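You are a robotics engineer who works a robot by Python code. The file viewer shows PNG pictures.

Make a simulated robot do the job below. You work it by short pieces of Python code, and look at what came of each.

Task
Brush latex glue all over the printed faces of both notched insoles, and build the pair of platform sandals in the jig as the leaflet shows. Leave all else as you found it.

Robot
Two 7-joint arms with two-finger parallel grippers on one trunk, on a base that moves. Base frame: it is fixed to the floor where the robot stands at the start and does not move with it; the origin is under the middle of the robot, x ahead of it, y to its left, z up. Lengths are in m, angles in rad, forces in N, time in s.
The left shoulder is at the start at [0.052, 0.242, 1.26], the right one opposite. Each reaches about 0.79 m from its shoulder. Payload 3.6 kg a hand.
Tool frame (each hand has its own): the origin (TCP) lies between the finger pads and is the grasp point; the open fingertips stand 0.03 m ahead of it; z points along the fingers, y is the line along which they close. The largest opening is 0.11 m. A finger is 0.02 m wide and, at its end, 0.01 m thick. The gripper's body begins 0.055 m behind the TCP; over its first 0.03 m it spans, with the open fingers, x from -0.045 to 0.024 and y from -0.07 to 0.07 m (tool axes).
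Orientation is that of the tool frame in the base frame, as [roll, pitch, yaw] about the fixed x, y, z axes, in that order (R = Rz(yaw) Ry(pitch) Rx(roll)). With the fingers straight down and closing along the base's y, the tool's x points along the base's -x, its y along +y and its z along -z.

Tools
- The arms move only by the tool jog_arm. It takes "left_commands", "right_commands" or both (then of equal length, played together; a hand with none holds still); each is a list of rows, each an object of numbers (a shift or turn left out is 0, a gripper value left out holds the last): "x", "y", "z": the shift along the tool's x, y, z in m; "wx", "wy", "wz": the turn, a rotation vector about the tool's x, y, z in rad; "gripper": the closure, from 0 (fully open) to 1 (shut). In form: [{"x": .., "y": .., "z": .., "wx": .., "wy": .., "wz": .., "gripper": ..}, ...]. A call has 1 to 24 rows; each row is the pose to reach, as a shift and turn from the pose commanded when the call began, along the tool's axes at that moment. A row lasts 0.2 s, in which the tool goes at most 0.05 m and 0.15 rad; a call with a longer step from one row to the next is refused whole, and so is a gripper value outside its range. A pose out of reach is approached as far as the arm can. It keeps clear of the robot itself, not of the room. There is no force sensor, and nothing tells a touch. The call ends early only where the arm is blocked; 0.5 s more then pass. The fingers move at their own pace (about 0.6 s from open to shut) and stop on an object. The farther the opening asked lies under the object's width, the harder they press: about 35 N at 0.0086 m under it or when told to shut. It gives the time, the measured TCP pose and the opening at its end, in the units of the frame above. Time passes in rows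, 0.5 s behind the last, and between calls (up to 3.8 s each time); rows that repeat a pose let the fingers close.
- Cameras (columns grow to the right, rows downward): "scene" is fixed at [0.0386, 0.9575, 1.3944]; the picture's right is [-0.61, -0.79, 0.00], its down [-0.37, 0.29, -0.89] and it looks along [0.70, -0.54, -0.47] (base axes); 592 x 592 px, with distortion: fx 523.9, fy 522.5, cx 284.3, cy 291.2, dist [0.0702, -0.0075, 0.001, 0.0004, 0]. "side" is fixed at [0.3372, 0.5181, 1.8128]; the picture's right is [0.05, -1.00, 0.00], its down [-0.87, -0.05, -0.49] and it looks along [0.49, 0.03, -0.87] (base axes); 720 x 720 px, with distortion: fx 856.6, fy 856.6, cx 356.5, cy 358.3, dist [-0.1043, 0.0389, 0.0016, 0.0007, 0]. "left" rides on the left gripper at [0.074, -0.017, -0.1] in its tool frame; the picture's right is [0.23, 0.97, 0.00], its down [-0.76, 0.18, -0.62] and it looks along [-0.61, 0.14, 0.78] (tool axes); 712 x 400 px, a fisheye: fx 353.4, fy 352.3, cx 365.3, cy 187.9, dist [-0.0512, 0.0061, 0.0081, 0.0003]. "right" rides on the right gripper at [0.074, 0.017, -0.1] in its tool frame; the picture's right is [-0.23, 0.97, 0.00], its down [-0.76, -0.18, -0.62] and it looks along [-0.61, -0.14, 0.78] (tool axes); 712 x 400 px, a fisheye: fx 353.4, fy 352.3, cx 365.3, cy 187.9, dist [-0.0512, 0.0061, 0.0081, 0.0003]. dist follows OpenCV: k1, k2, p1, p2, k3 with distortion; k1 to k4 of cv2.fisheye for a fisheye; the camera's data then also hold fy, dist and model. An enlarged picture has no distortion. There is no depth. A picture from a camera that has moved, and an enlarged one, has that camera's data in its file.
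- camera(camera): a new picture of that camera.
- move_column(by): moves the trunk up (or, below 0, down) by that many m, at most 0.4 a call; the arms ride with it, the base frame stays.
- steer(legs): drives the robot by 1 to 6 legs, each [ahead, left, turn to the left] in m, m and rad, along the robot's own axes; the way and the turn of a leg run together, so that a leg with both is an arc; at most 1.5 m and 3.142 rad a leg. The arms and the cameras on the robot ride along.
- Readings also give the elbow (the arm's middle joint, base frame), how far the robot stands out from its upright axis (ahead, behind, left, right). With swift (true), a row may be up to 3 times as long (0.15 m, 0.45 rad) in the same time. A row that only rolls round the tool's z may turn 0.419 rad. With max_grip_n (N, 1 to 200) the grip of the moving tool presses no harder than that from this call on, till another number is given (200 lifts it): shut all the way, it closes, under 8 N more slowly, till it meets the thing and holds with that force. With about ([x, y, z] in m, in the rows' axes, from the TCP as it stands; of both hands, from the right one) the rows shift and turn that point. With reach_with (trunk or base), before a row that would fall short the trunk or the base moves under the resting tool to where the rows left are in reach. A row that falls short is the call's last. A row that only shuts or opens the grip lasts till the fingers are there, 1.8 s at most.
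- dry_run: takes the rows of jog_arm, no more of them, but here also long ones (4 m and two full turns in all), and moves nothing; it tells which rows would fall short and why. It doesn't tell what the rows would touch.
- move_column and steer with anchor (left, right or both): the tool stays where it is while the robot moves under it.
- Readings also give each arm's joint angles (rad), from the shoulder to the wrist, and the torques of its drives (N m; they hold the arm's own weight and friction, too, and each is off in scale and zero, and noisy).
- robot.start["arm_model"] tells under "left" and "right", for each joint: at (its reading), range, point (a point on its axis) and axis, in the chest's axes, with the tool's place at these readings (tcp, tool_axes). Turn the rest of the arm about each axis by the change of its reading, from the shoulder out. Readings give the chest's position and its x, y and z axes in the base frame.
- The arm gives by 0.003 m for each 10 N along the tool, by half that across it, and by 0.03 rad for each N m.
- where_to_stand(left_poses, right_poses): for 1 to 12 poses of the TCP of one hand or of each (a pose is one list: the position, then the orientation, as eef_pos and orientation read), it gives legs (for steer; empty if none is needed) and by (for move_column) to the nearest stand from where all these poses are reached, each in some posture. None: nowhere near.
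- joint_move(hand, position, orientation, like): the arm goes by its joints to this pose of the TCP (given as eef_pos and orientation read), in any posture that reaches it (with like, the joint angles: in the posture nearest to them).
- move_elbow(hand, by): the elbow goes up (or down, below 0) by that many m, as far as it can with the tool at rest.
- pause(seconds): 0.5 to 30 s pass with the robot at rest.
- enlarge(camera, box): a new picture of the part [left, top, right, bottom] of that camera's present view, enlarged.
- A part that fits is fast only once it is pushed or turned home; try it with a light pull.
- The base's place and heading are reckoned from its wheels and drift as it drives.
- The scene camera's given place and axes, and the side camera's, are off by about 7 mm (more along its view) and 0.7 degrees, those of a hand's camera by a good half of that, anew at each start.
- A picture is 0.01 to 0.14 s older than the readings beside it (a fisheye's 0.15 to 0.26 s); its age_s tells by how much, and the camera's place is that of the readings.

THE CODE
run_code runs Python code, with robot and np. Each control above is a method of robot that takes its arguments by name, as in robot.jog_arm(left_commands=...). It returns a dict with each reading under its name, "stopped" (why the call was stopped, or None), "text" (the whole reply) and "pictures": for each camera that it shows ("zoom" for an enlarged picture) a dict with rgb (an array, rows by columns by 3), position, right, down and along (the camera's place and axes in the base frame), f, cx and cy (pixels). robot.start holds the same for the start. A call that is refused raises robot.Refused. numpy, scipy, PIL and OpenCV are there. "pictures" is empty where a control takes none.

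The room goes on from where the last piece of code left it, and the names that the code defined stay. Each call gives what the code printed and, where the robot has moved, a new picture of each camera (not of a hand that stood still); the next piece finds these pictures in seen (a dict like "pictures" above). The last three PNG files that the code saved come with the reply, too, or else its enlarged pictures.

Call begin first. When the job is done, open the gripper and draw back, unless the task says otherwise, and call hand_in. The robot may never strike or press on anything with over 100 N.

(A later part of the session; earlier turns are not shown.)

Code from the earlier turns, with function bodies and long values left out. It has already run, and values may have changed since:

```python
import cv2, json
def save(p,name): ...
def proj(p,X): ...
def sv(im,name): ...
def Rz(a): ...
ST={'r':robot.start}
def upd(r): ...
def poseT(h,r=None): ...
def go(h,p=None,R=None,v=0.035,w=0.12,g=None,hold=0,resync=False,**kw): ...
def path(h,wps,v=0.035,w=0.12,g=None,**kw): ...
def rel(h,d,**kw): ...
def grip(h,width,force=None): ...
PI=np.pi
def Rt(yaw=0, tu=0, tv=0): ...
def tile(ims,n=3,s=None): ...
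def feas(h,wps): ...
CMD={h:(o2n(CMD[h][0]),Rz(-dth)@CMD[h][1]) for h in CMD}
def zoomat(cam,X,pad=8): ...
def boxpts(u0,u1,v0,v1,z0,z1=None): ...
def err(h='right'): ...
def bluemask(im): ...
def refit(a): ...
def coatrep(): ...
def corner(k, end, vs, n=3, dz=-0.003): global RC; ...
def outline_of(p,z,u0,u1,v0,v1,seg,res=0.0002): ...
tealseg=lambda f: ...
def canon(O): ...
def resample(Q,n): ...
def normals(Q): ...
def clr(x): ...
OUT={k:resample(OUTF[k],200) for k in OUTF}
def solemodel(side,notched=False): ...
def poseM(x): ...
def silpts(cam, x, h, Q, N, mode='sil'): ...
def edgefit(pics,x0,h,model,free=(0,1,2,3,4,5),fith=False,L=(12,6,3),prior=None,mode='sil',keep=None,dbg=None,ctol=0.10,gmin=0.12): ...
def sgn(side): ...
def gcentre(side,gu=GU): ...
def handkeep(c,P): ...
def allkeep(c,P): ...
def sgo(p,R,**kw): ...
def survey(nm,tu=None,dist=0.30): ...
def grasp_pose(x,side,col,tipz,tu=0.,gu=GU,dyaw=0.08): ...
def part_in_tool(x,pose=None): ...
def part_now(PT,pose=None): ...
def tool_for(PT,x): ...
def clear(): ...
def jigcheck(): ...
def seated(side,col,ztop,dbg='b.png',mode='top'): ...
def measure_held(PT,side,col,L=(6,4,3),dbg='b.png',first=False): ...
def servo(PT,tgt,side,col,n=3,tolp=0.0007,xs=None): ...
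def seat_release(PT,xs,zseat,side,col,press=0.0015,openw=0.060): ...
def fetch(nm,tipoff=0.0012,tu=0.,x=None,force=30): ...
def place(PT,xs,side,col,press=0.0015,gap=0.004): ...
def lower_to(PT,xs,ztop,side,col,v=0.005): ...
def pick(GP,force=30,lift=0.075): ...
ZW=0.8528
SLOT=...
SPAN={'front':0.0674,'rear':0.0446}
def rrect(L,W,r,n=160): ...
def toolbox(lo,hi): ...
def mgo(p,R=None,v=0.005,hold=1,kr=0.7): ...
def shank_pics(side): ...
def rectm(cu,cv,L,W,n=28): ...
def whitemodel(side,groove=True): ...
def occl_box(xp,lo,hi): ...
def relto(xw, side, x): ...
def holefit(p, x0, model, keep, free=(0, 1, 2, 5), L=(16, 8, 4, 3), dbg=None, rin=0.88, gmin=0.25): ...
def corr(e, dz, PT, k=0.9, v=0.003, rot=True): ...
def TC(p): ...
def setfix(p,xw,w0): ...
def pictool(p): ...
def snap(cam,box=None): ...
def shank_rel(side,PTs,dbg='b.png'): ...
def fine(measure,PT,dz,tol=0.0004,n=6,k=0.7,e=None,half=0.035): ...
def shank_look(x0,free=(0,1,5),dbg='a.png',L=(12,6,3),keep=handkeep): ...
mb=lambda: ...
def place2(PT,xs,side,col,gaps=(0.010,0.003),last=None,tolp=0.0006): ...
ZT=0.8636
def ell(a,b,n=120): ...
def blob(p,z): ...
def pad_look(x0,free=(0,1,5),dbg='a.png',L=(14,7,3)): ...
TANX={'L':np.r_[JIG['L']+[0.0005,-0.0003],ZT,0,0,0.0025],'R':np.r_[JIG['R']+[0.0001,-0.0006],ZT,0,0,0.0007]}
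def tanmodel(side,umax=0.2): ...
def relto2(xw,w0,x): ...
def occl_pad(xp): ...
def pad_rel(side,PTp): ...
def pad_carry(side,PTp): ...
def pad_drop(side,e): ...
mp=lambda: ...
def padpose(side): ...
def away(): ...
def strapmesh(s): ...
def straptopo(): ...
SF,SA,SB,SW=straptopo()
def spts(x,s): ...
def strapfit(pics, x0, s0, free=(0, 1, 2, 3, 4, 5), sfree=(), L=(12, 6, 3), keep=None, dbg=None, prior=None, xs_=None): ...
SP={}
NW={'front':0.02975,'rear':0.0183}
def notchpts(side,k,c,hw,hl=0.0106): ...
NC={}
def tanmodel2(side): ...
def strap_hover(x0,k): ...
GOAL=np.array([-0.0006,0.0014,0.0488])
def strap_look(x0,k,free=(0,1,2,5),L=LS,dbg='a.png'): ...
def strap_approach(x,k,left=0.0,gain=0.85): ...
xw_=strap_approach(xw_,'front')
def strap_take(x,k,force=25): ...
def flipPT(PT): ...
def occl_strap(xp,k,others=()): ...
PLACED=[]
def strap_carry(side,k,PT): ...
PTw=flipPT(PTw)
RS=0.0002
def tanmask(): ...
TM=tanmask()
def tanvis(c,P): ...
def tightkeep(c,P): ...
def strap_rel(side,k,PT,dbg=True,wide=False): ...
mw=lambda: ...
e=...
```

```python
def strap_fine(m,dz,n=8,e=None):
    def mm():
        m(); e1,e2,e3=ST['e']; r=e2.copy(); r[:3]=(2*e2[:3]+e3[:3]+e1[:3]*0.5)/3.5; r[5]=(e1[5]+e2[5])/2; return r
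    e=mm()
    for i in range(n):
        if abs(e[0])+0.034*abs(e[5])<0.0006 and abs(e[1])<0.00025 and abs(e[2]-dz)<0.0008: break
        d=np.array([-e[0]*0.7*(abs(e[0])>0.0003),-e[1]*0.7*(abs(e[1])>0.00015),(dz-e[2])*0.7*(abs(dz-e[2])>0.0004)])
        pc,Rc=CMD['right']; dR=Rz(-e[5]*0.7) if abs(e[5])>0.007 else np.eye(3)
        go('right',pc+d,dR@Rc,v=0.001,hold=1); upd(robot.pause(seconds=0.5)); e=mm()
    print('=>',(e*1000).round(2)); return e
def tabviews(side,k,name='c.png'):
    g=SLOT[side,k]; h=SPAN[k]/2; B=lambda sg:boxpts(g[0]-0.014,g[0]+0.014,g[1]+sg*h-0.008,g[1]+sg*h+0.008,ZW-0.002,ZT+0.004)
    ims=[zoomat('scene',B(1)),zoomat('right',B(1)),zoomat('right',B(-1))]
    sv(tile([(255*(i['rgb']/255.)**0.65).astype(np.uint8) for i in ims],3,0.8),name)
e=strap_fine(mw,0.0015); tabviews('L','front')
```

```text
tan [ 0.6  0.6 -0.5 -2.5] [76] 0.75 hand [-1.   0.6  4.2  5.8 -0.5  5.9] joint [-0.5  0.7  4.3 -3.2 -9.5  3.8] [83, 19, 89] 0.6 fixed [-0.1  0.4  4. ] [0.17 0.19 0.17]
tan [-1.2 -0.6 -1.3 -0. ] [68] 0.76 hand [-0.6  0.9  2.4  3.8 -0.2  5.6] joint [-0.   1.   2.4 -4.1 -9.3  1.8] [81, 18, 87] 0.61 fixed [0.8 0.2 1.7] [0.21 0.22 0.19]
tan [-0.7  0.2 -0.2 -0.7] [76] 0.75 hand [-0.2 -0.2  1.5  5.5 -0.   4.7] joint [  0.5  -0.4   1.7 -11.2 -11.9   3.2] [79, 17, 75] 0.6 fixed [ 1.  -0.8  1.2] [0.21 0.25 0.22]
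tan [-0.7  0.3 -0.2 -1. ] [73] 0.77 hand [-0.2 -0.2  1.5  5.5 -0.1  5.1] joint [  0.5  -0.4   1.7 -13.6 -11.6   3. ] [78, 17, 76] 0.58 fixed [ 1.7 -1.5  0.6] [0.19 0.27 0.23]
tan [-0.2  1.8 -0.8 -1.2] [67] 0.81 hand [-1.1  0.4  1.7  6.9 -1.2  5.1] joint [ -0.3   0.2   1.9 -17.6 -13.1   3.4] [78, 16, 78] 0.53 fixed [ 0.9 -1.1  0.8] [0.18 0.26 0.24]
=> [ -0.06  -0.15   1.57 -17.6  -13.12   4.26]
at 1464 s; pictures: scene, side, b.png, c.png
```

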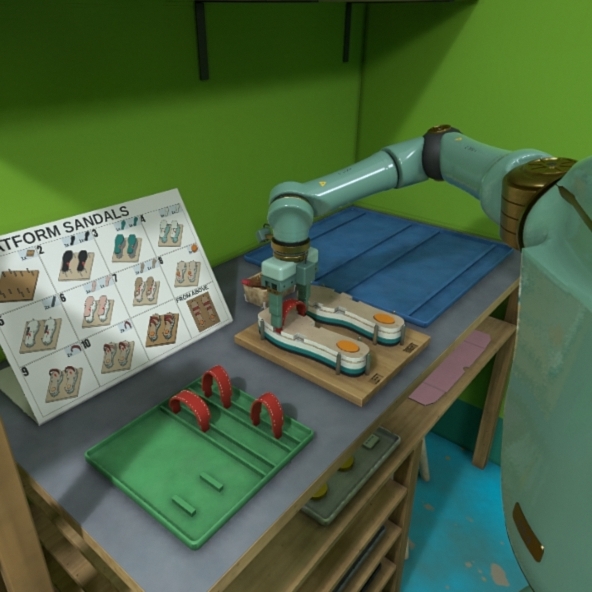

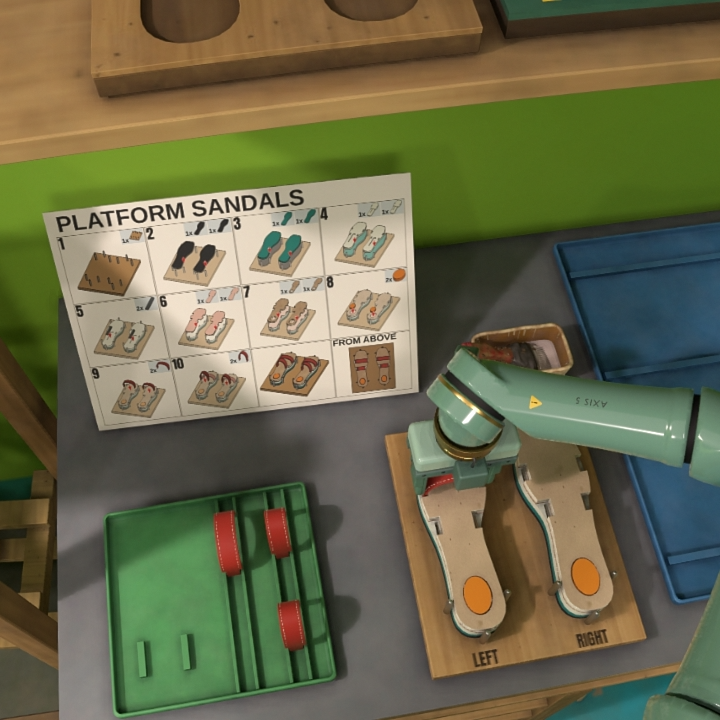

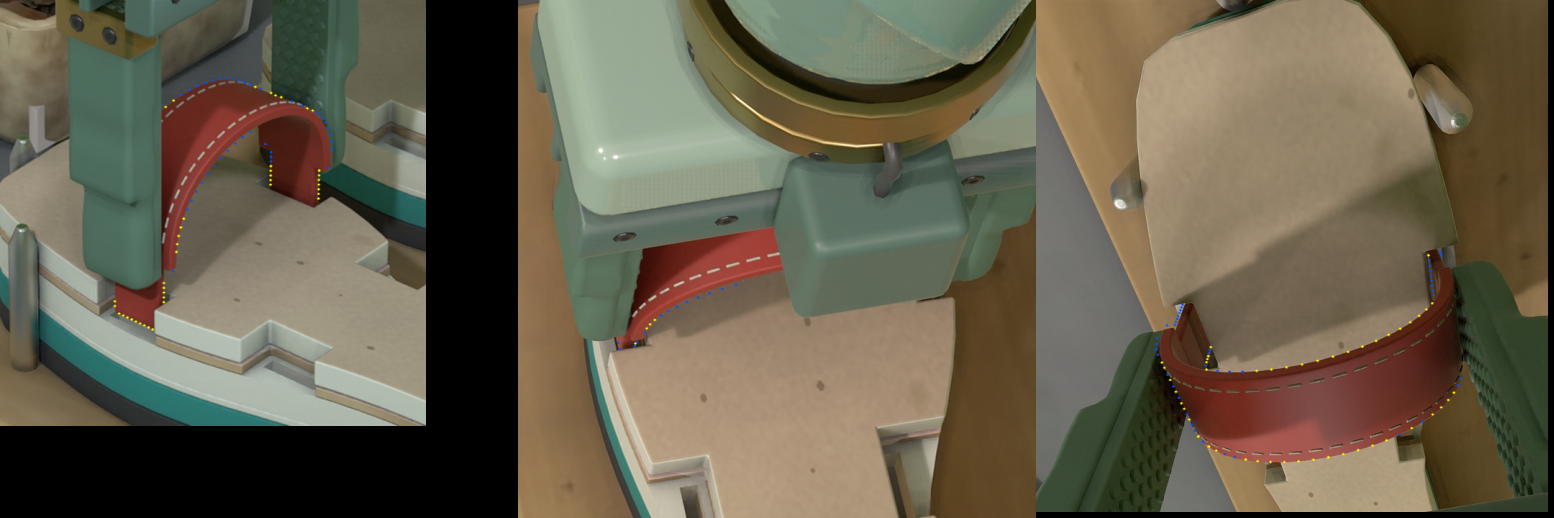

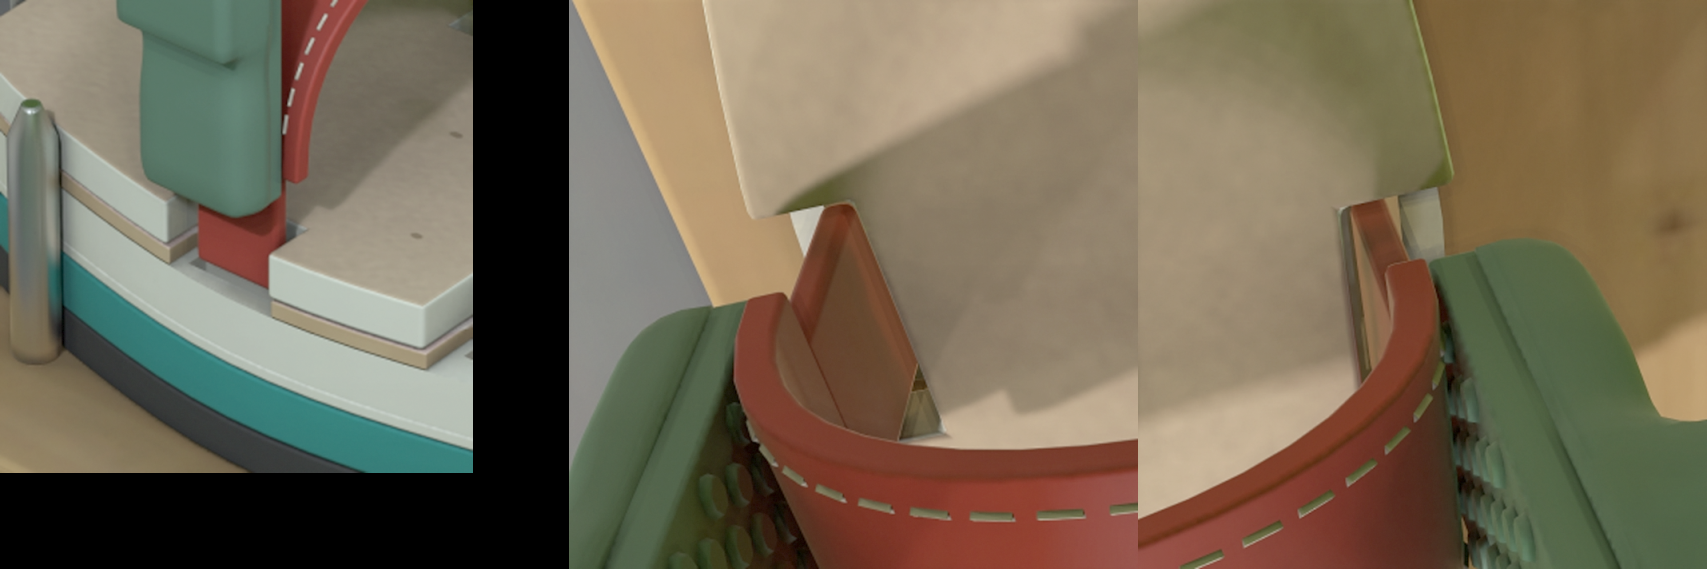

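```python
t0=np.array(ST['r']['right_joint torques'])
rel('right',[0,0,-0.0045],v=0.0008,hold=1); upd(robot.pause(seconds=0.5)); print(np.round(np.array(ST['r']['right_joint torques'])-t0,1))
e=mw(); tabviews('L','front')
```

```text
[-0.7  0.5 -0.7  0.4  0.3  0.3 -0. ]
tan [-0.5 -0.  -1.3 -1.1] [67] 0.79 hand [-1.2  0.5 -2.8  1.4  3.2  1.4] joint [-0.6  0.8 -2.5 18.5 -3.6 -2. ] [58, 12, 64] 0.67 fixed [ 0.   0.1 -3.2] [0.17 0.24 0.19]
at 1466 s; pictures: scene, right, side, b.png, c.png
```

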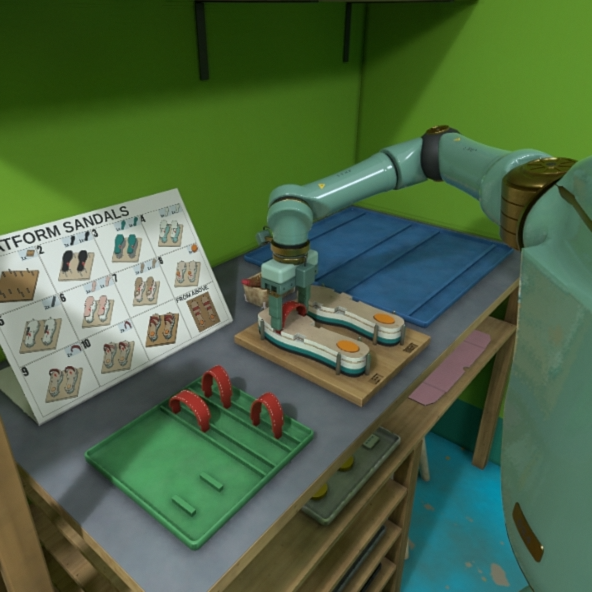

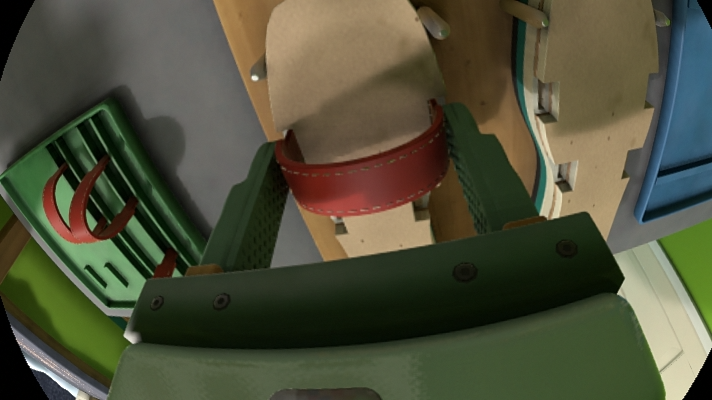

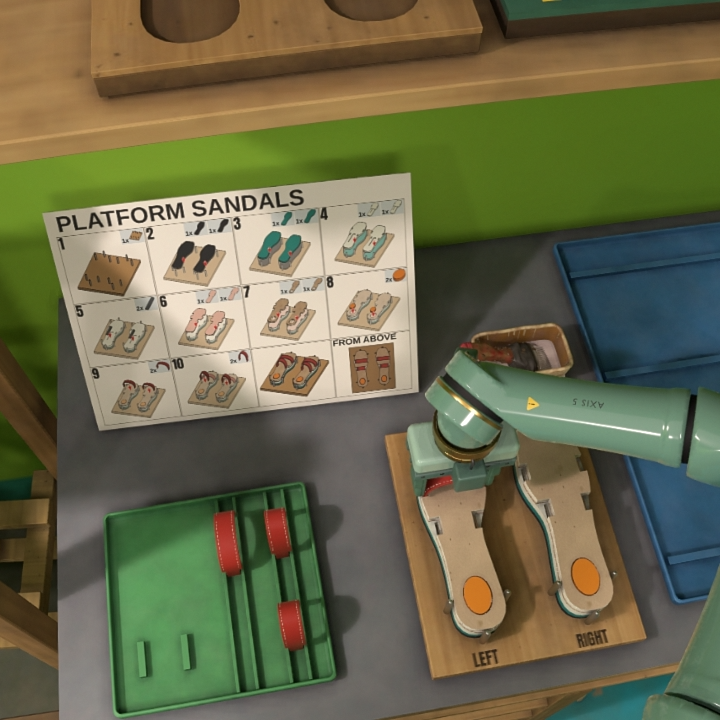

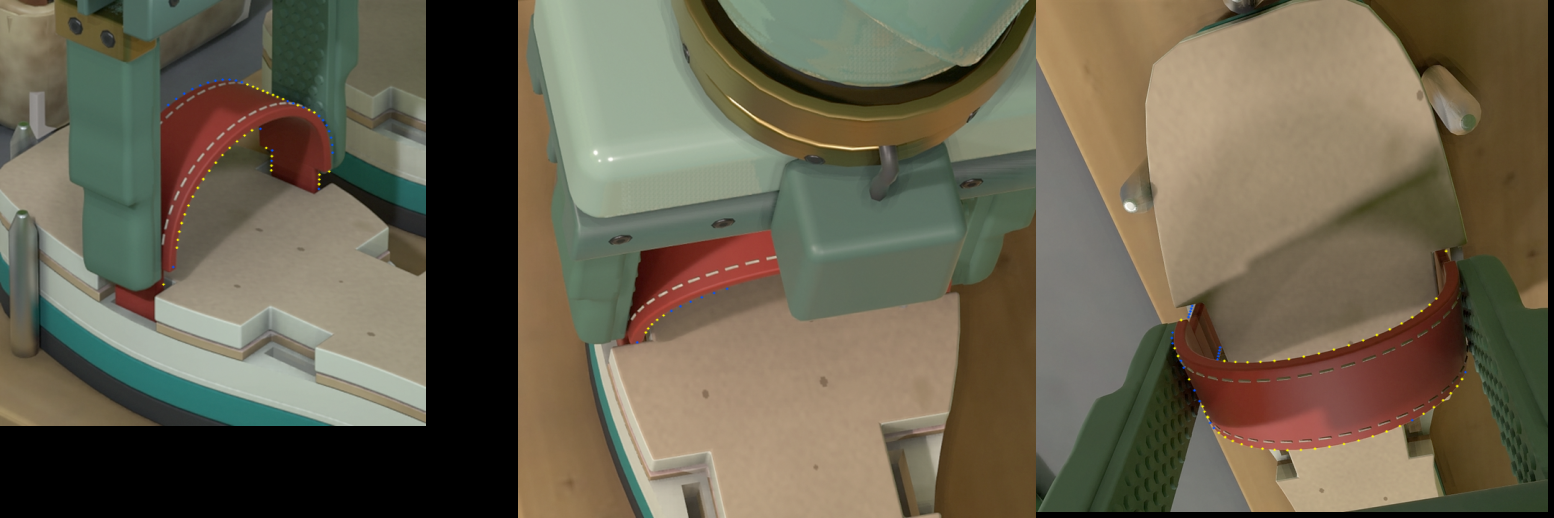

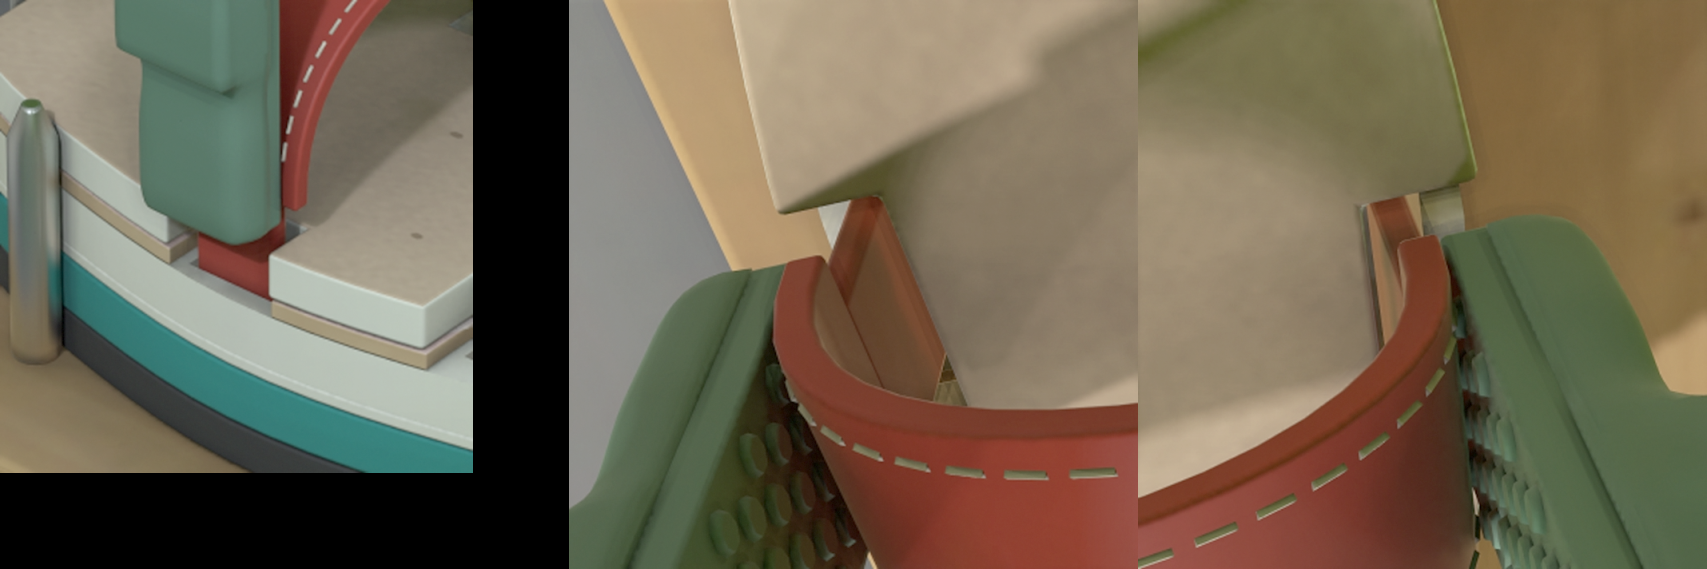

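```python
rel('right',[0,0,-0.0035],v=0.0008,hold=1); upd(robot.pause(seconds=0.5)); print(np.round(np.array(ST['r']['right_joint torques'])-t0,1))
e=mw()
def strap_seat(side,k,z0=-0.008,dbg='b.png'):
    x0=np.r_[SLOT[side,k],ZW+z0,0,0,0.001]; V=spts(x0,SP[k])[0]; c=V.mean(0); V=c+(V-c)*1.25; ps=[zoomat('scene',V),zoomat('side',V)]; ST['tool']=poseT('right')
    x,_,i=strapfit(ps,x0,SP[k],L=(16,8,4,3),keep=tightkeep,dbg=dbg,prior=[.002,.002,.005,.03,.03,.03]); e=x-np.r_[SLOT[side,k],ZW,0,0,0]
    print('seat',side,k,(e*1000).round(1),i['n'],i['inl'],i['sd']); return e
grip('right',SPAN['front']+0.010); upd(robot.pause(seconds=0.5))
rel('right',[0,0,0.02],v=0.005); rel('right',[0,0,0.05],v=0.02); away()
e=strap_seat('L','front')
```

```text
[-0.6 -0.1 -0.7  0.8  0.5  0.4 -0.1]
tan [ 0.3  0.4 -2.3 -0.4] [70] 0.74 hand [-1.3  0.7 -5.  -0.1 -0.2  0.4] joint [-1.   1.3 -4.9 24.7 -4.5 -6.4] [56, 12, 59] 0.62 fixed [-0.2  0.5 -5.7] [0.15 0.21 0.19]
seat L front [-0.7  0.4 -9.  -8.  12.7  0.6] [74, 77] 0.8 [0.14 0.11 0.11 5.3  2.98 1.73]
at 1474 s; pictures: scene, right, side, b.png
```

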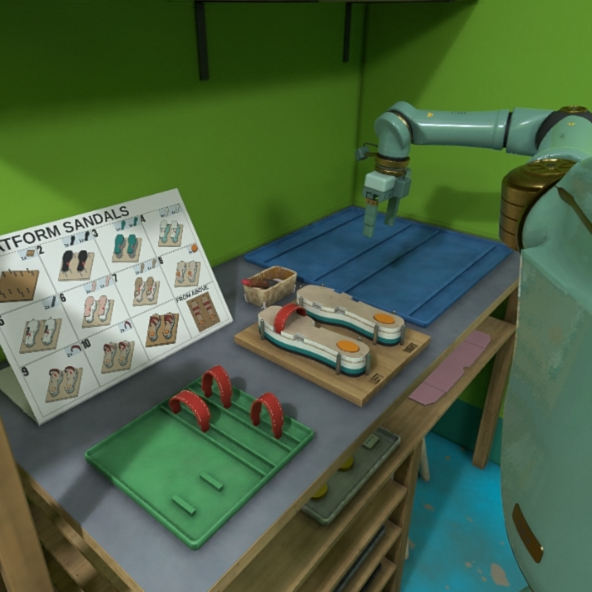

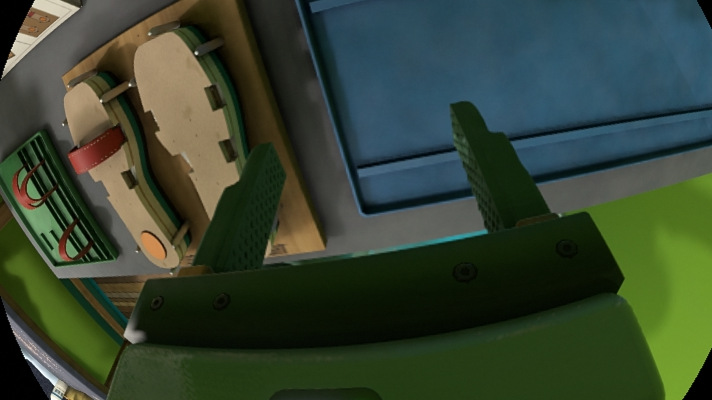

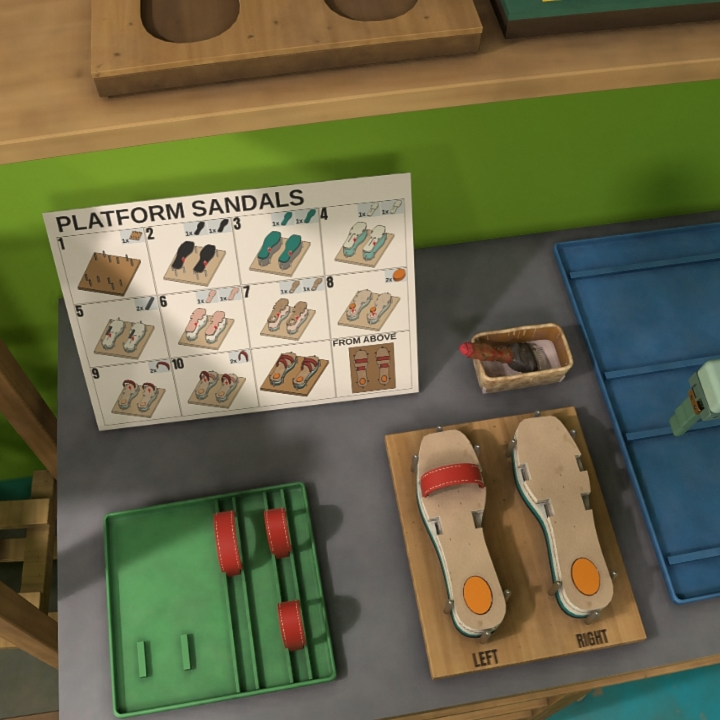

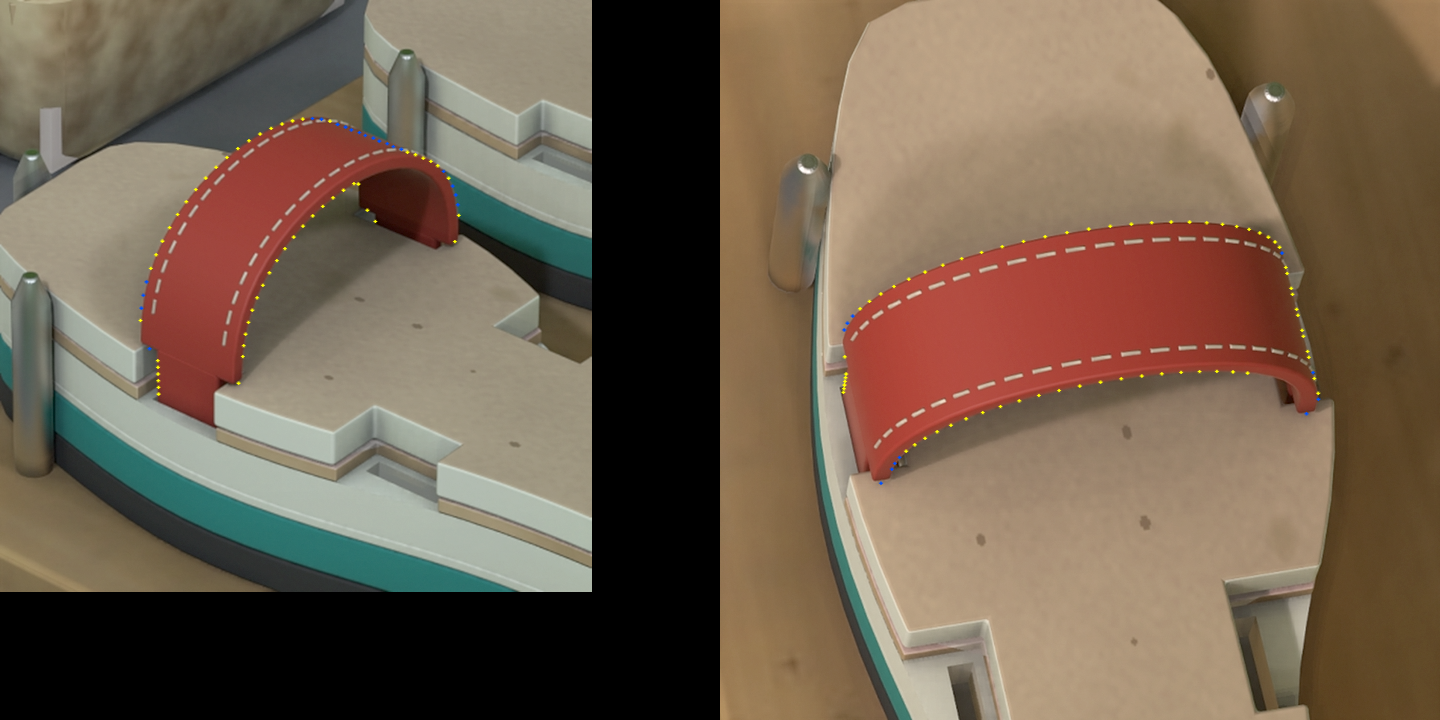

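```python
PLACED.append((np.r_[SLOT['L','front'],ZW-0.009,0,0,0],'front'))
x_=strap_hover(np.array([0.7645,0.551,0.8055,0,0,-1.5565]),'front')
x_=strap_approach(x_,'front',0.008); x_=strap_approach(x_,'front')
t,R=ST['sp']['tool']; d=(x_[:3]-t)@R-GOAL
if abs(d[0])>0.002 or abs(d[1])>0.0015 or abs(d[2])>0.0013: x_=strap_approach(x_,'front',gain=0.7)
save(zoomat('scene',toolbox([-0.02,-0.05,-0.005],[0.02,0.05,0.05])),'b.png')
```

```text
[-0.  -2.4  0.4 -1.   1.6  1.1]
strap [ 0.7642  0.5492  0.8055  0.      0.     -1.5562] in tool [ 0.6  0.9 72.7] [89] 0.81 0.46
strap [ 0.7648  0.5515  0.8056  0.      0.     -1.5564] in tool [-0.3  1.  55.9] [84] 0.85 0.45
strap [ 0.7651  0.5498  0.8052  0.      0.     -1.558 ] in tool [-1.1  2.  48.6] [86] 0.88 0.49
at 1483 s; pictures: scene, right, side, a.png, b.png
```

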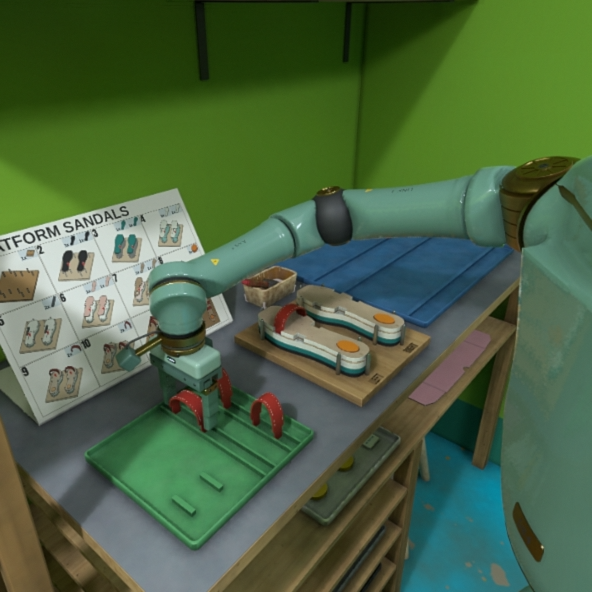

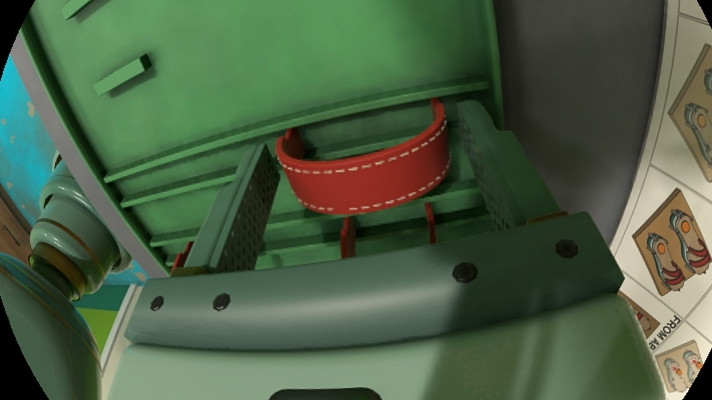

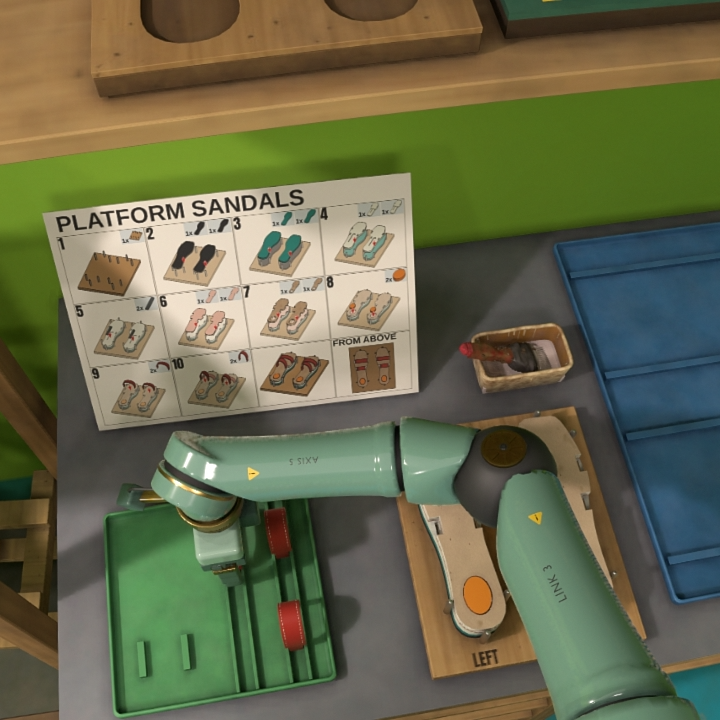

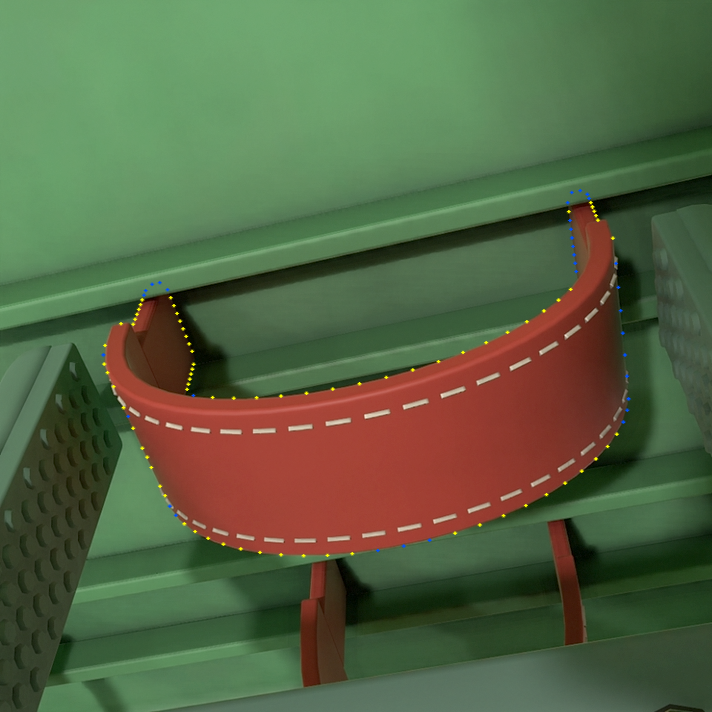

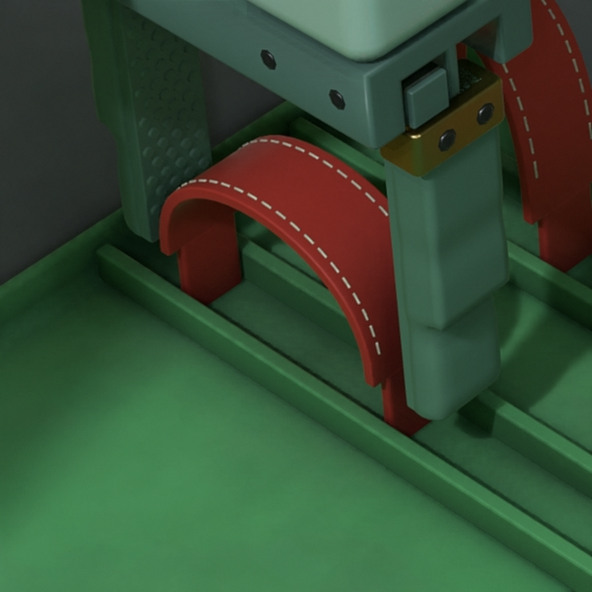

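```python
def strap_rel(side,k,PT,dbg=True,wide=False):
    g=SLOT[side,k]; w0=TANX[side]
    pw=zoomat('right',boxpts(g[0]-0.04,g[0]+0.045,g[1]-0.047,g[1]+0.047,ZT)); x0=part_now(PT,pw['tool']); ST['pw']=pw
    xw,iw=edgefit([pw],w0,0.0,tanmodel2(side),free=(0,1,2,5),mode='top',L=(18,10,5,3),ctol=0.07,gmin=0.15,keep=occl_strap(x0,k,PLACED),dbg='a.png')
    xr=relto2(xw[:6],w0,x0); tg=np.r_[g,ZW,0,0,0.001]; e=xr-tg; q=setfix(pw,xw[:6],w0); t,R=TC(q)['tool']; ST['tool']=(t+R@[0,0.0013,0],R)
    V=spts(xr,SP[k])[0]; c=V.mean(0); V=c+(V-c)*1.25; ps=zoomat('scene',V); pd=zoomat('side',V); ST['ps']=ps
    x,_,i2=strapfit([ps,pd,q],xr,SP[k],free=(0,1,2,5),L=(16,8,4,3) if wide else (8,4,3),keep=tightkeep,dbg='b.png' if dbg else None,prior=[.003,.003,.003,.02,.02,.02]); e2=x-tg
    x3,_,i3=strapfit([ps,pd],x,SP[k],free=(0,1,2),L=(5,3),keep=tightkeep); e3=x3-tg
    print('tan',((xw[:6]-w0)*1000).round(1)[[0,1,2,5]],iw['n'],iw['inl'],'hand',(e*1000).round(1),'joint',(e2*1000).round(1)[[0,1,2,5]],i2['n'],i2['inl'],'fixed',(e3[:3]*1000).round(1),i3['sd']); ST['e']=(e,e2,e3); return e2
def strap_fine(m,dz,bias,n=8):
    def mm():
        m(); e1,e2,e3=ST['e']; return (e1+bias+e2)/2
    e=mm()
    for i in range(n):
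        if abs(e[0])+0.034*abs(e[5])<0.00065 and abs(e[1])<0.00028 and abs(e[2]-dz)<0.0008: break
        d=np.array([-e[0]*0.7*(abs(e[0])>0.0003),-e[1]*0.7*(abs(e[1])>0.00015),(dz-e[2])*0.7*(abs(dz-e[2])>0.0004)])
        pc,Rc=CMD['right']; dR=Rz(-e[5]*0.7) if abs(e[5])>0.007 else np.eye(3)
        go('right',pc+d,dR@Rc,v=0.001,hold=1); upd(robot.pause(seconds=0.5)); e=mm()
    print('=>',(e*1000).round(2)); return e
def strap_align(side,k,PT):
    m=lambda:strap_rel(side,k,PT)
    e=strap_rel(side,k,PT,wide=True); bs=[(ST['e'][1]+ST['e'][2])/2-ST['e'][0]]
    corr(e,0.0135,PT,v=0.002,rot=True); e=m(); bs.append((ST['e'][1]+ST['e'][2])/2-ST['e'][0])
    for i in range(3):
        if max(abs(e[0]),abs(e[1]))>0.0009: corr(e,0.013,PT,k=0.7,v=0.002,rot=False); e=m()
    bias=np.mean(bs,0); print('bias',(bias*1000).round(2)); return e,bias,m
PTw=flipPT(strap_take(x_,'front'))
strap_carry('R','front',PTw); e,bias,mw=strap_align('R','front',PTw)
```

```text
w 0.0704
strap [ 0.7635  0.5489  0.8373  0.0022 -0.0021 -1.5582] in tool [-1.3  1.3 49.1] [87] 0.72 0.5
strap [ 0.7634  0.5493  0.8371 -0.0057  0.0051 -1.5552] in tool [-1.1  1.3 49.3] [86] 0.86 0.33
w 0.0704
[ 2.1 -2.   0.8  1.6  0.8 -0.3]
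mgo err [-1.1  0.5 -1.   1.6  0.8 -0.3]
tan [ 0.4 -2.4 -1.4  0.8] [91] 0.75 hand [ 0.3  3.2 18.2  2.1  0.5  3.6] joint [ 0.5  3.3 18.3  2.6] [106, 24, 78] 0.62 fixed [ 0.8  3.  18. ] [0.1  0.12 0.1 ]
tan [-0.2 -1.7 -1.2  0. ] [98] 0.76 hand [ 0.3  0.1 13.8  2.3  2.1  3.6] joint [ 0.5  0.3 14.   3. ] [105, 25, 75] 0.61 fixed [ 0.9 -0.1 13.7] [0.1  0.13 0.11]
bias [ 0.35  0.01  0.    0.    0.   -0.77]
at 1499 s; pictures: scene, right, side, a.png, b.png
```

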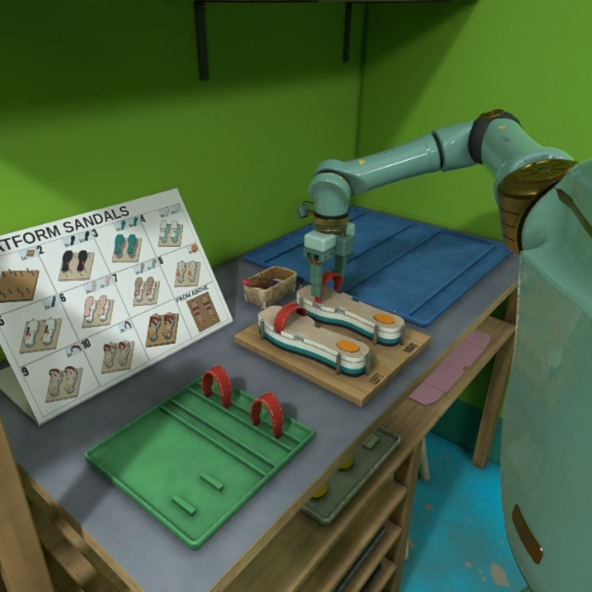

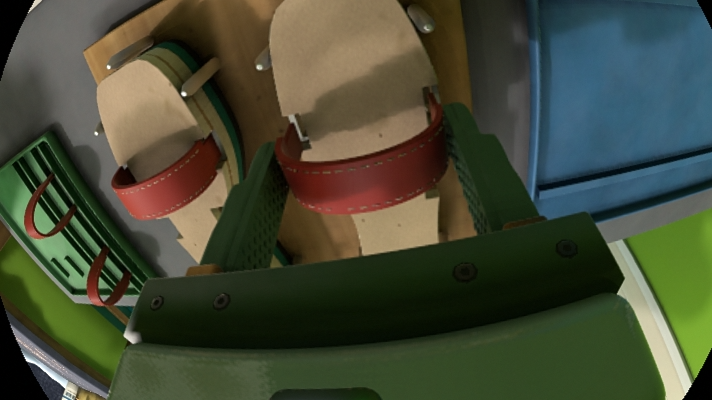

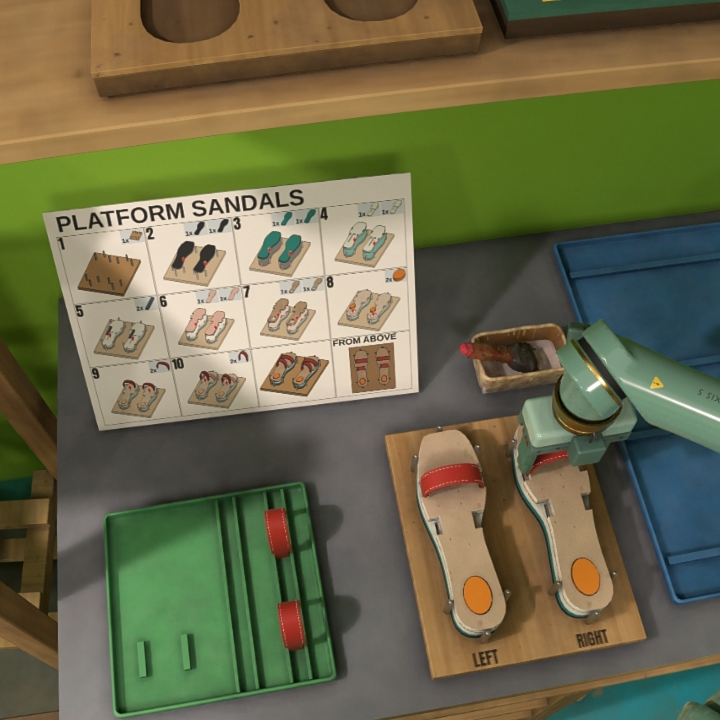

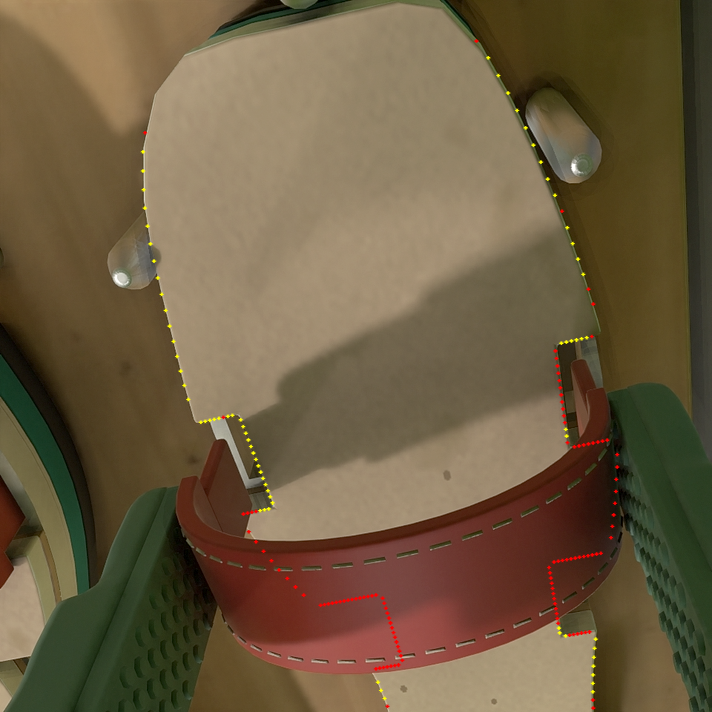

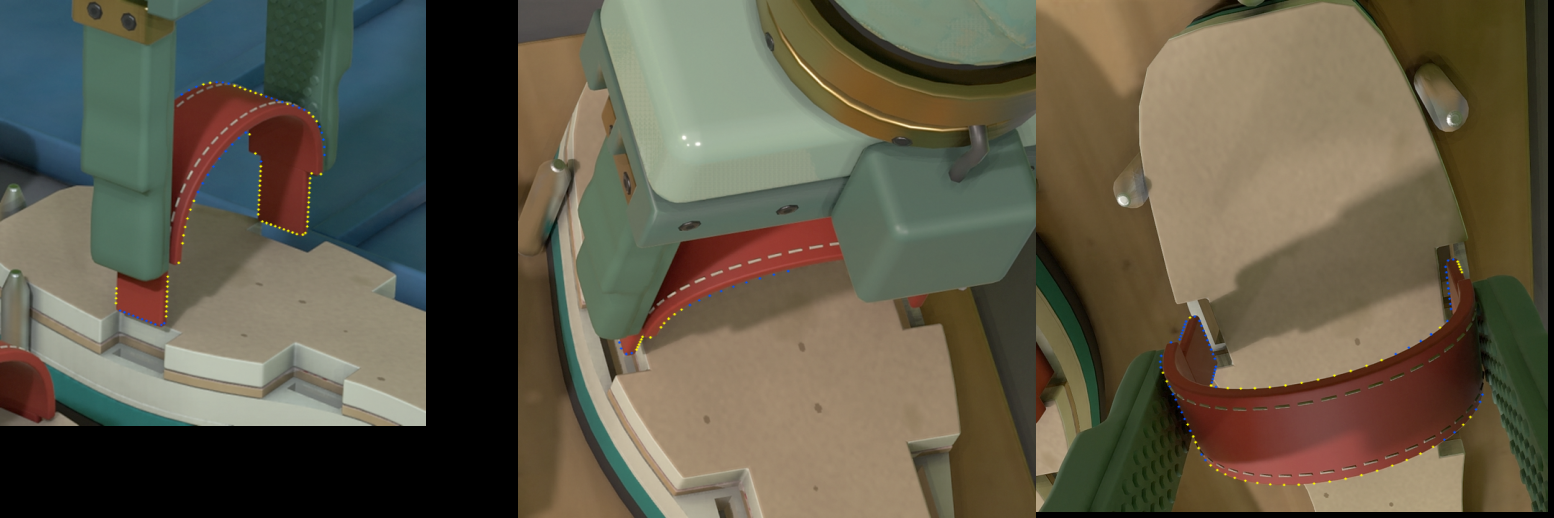

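```python
def strap_enter(side,k,PT,e,bias,m):
    corr(e,0.004,PT,k=0.6,v=0.002,rot=False); e=strap_fine(m,0.0015,bias)
    t0=np.array(ST['r']['right_joint torques'])
    rel('right',[0,0,-e[2]-0.003],v=0.0008,hold=1); upd(robot.pause(seconds=0.5)); print('dtau',np.round(np.array(ST['r']['right_joint torques'])-t0,1))
    m(); tabviews(side,k); return (ST['e'][0]+ST['e'][1])/2
e=strap_enter('R','front',PTw,e,bias,mw)
```

```text
tan [-1.2 -0.7 -1.2  0.7] [78] 0.77 hand [-0.8 -0.3  3.9  3.4  0.8  2.4] joint [-0.5  0.   4.2  2.9] [81, 22, 75] 0.56 fixed [-0.1 -0.4  3.5] [0.2  0.28 0.19]
tan [ 0.5 -2.1 -1.5  0.3] [77] 0.77 hand [ 0.2 -0.9  2.5  2.8  1.4  2.3] joint [ 0.4 -0.5  2.7  3.1] [83, 24, 65] 0.56 fixed [ 1.1 -1.3  1.8] [0.15 0.23 0.18]
tan [-0.3 -1.3 -2.1 -0.8] [68] 0.74 hand [-0.5  0.4  2.   2.4 -0.   2.6] joint [-0.1  0.5  2.4  3.9] [78, 21, 78] 0.54 fixed [ 0.6 -0.2  1.1] [0.13 0.19 0.17]
tan [-0.3 -1.3 -2.2 -0.4] [70] 0.71 hand [-0.3  0.5  1.5  2.5 -0.   2.2] joint [0.1 0.7 1.9 3. ] [79, 21, 76] 0.55 fixed [ 0.9 -0.1  0.6] [0.14 0.2  0.17]
tan [-0.3 -1.2 -2.1 -0.4] [69] 0.71 hand [-0.3  0.5  1.6  2.5 -0.1  2.1] joint [0.1 0.7 1.9 2.9] [77, 21, 78] 0.55 fixed [ 0.9 -0.2  0.7] [0.13 0.19 0.16]
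tan [-0.7 -1.6 -1.5 -0.3] [76] 0.75 hand [-0.2 -0.8  2.2  1.6  1.3  2.6] joint [ 0.1 -0.5  2.4  3.2] [78, 22, 66] 0.58 fixed [ 0.8 -1.3  1.4] [0.13 0.19 0.15]
tan [-0.4 -0.7 -1.9  1.1] [74] 0.74 hand [-0.  -0.6  0.7  3.4  2.2  3. ] joint [ 0.3 -0.4  1.   3.4] [81, 22, 62] 0.57 fixed [ 0.9 -1.1  0.1] [0.12 0.17 0.17]
tan [-0.2 -1.4 -1.8  2.4] [75] 0.73 hand [ 0.2 -0.5  1.3  4.1  2.4  2.4] joint [ 0.6 -0.2  1.6  4.5] [80, 22, 59] 0.55 fixed [ 1.2 -0.9  0.6] [0.12 0.17 0.15]
tan [-0.4 -0.8 -1.7  0.2] [74] 0.72 hand [-0.7 -0.1  1.5  3.5  1.   2.2] joint [-0.4  0.1  1.9  4. ] [76, 21, 68] 0.56 fixed [ 0.4 -0.7  0.7] [0.13 0.2  0.16]
=> [-0.36  0.01  1.71  3.49  0.95  2.69]
dtau [-1.  -1.  -0.9  0.9  0.4  0.5 -0.1]
tan [ 0.4 -1.7 -2.5 -3.3] [72] 0.78 hand [-1.   0.5 -2.8  4.5 -2.   2. ] joint [-0.8  0.7 -2.7 -2.6] [54, 16, 62] 0.6 fixed [-0.3  0.4 -3.5] [0.17 0.32 0.25]
at 1511 s; pictures: scene, right, side, a.png, b.png, c.png
```

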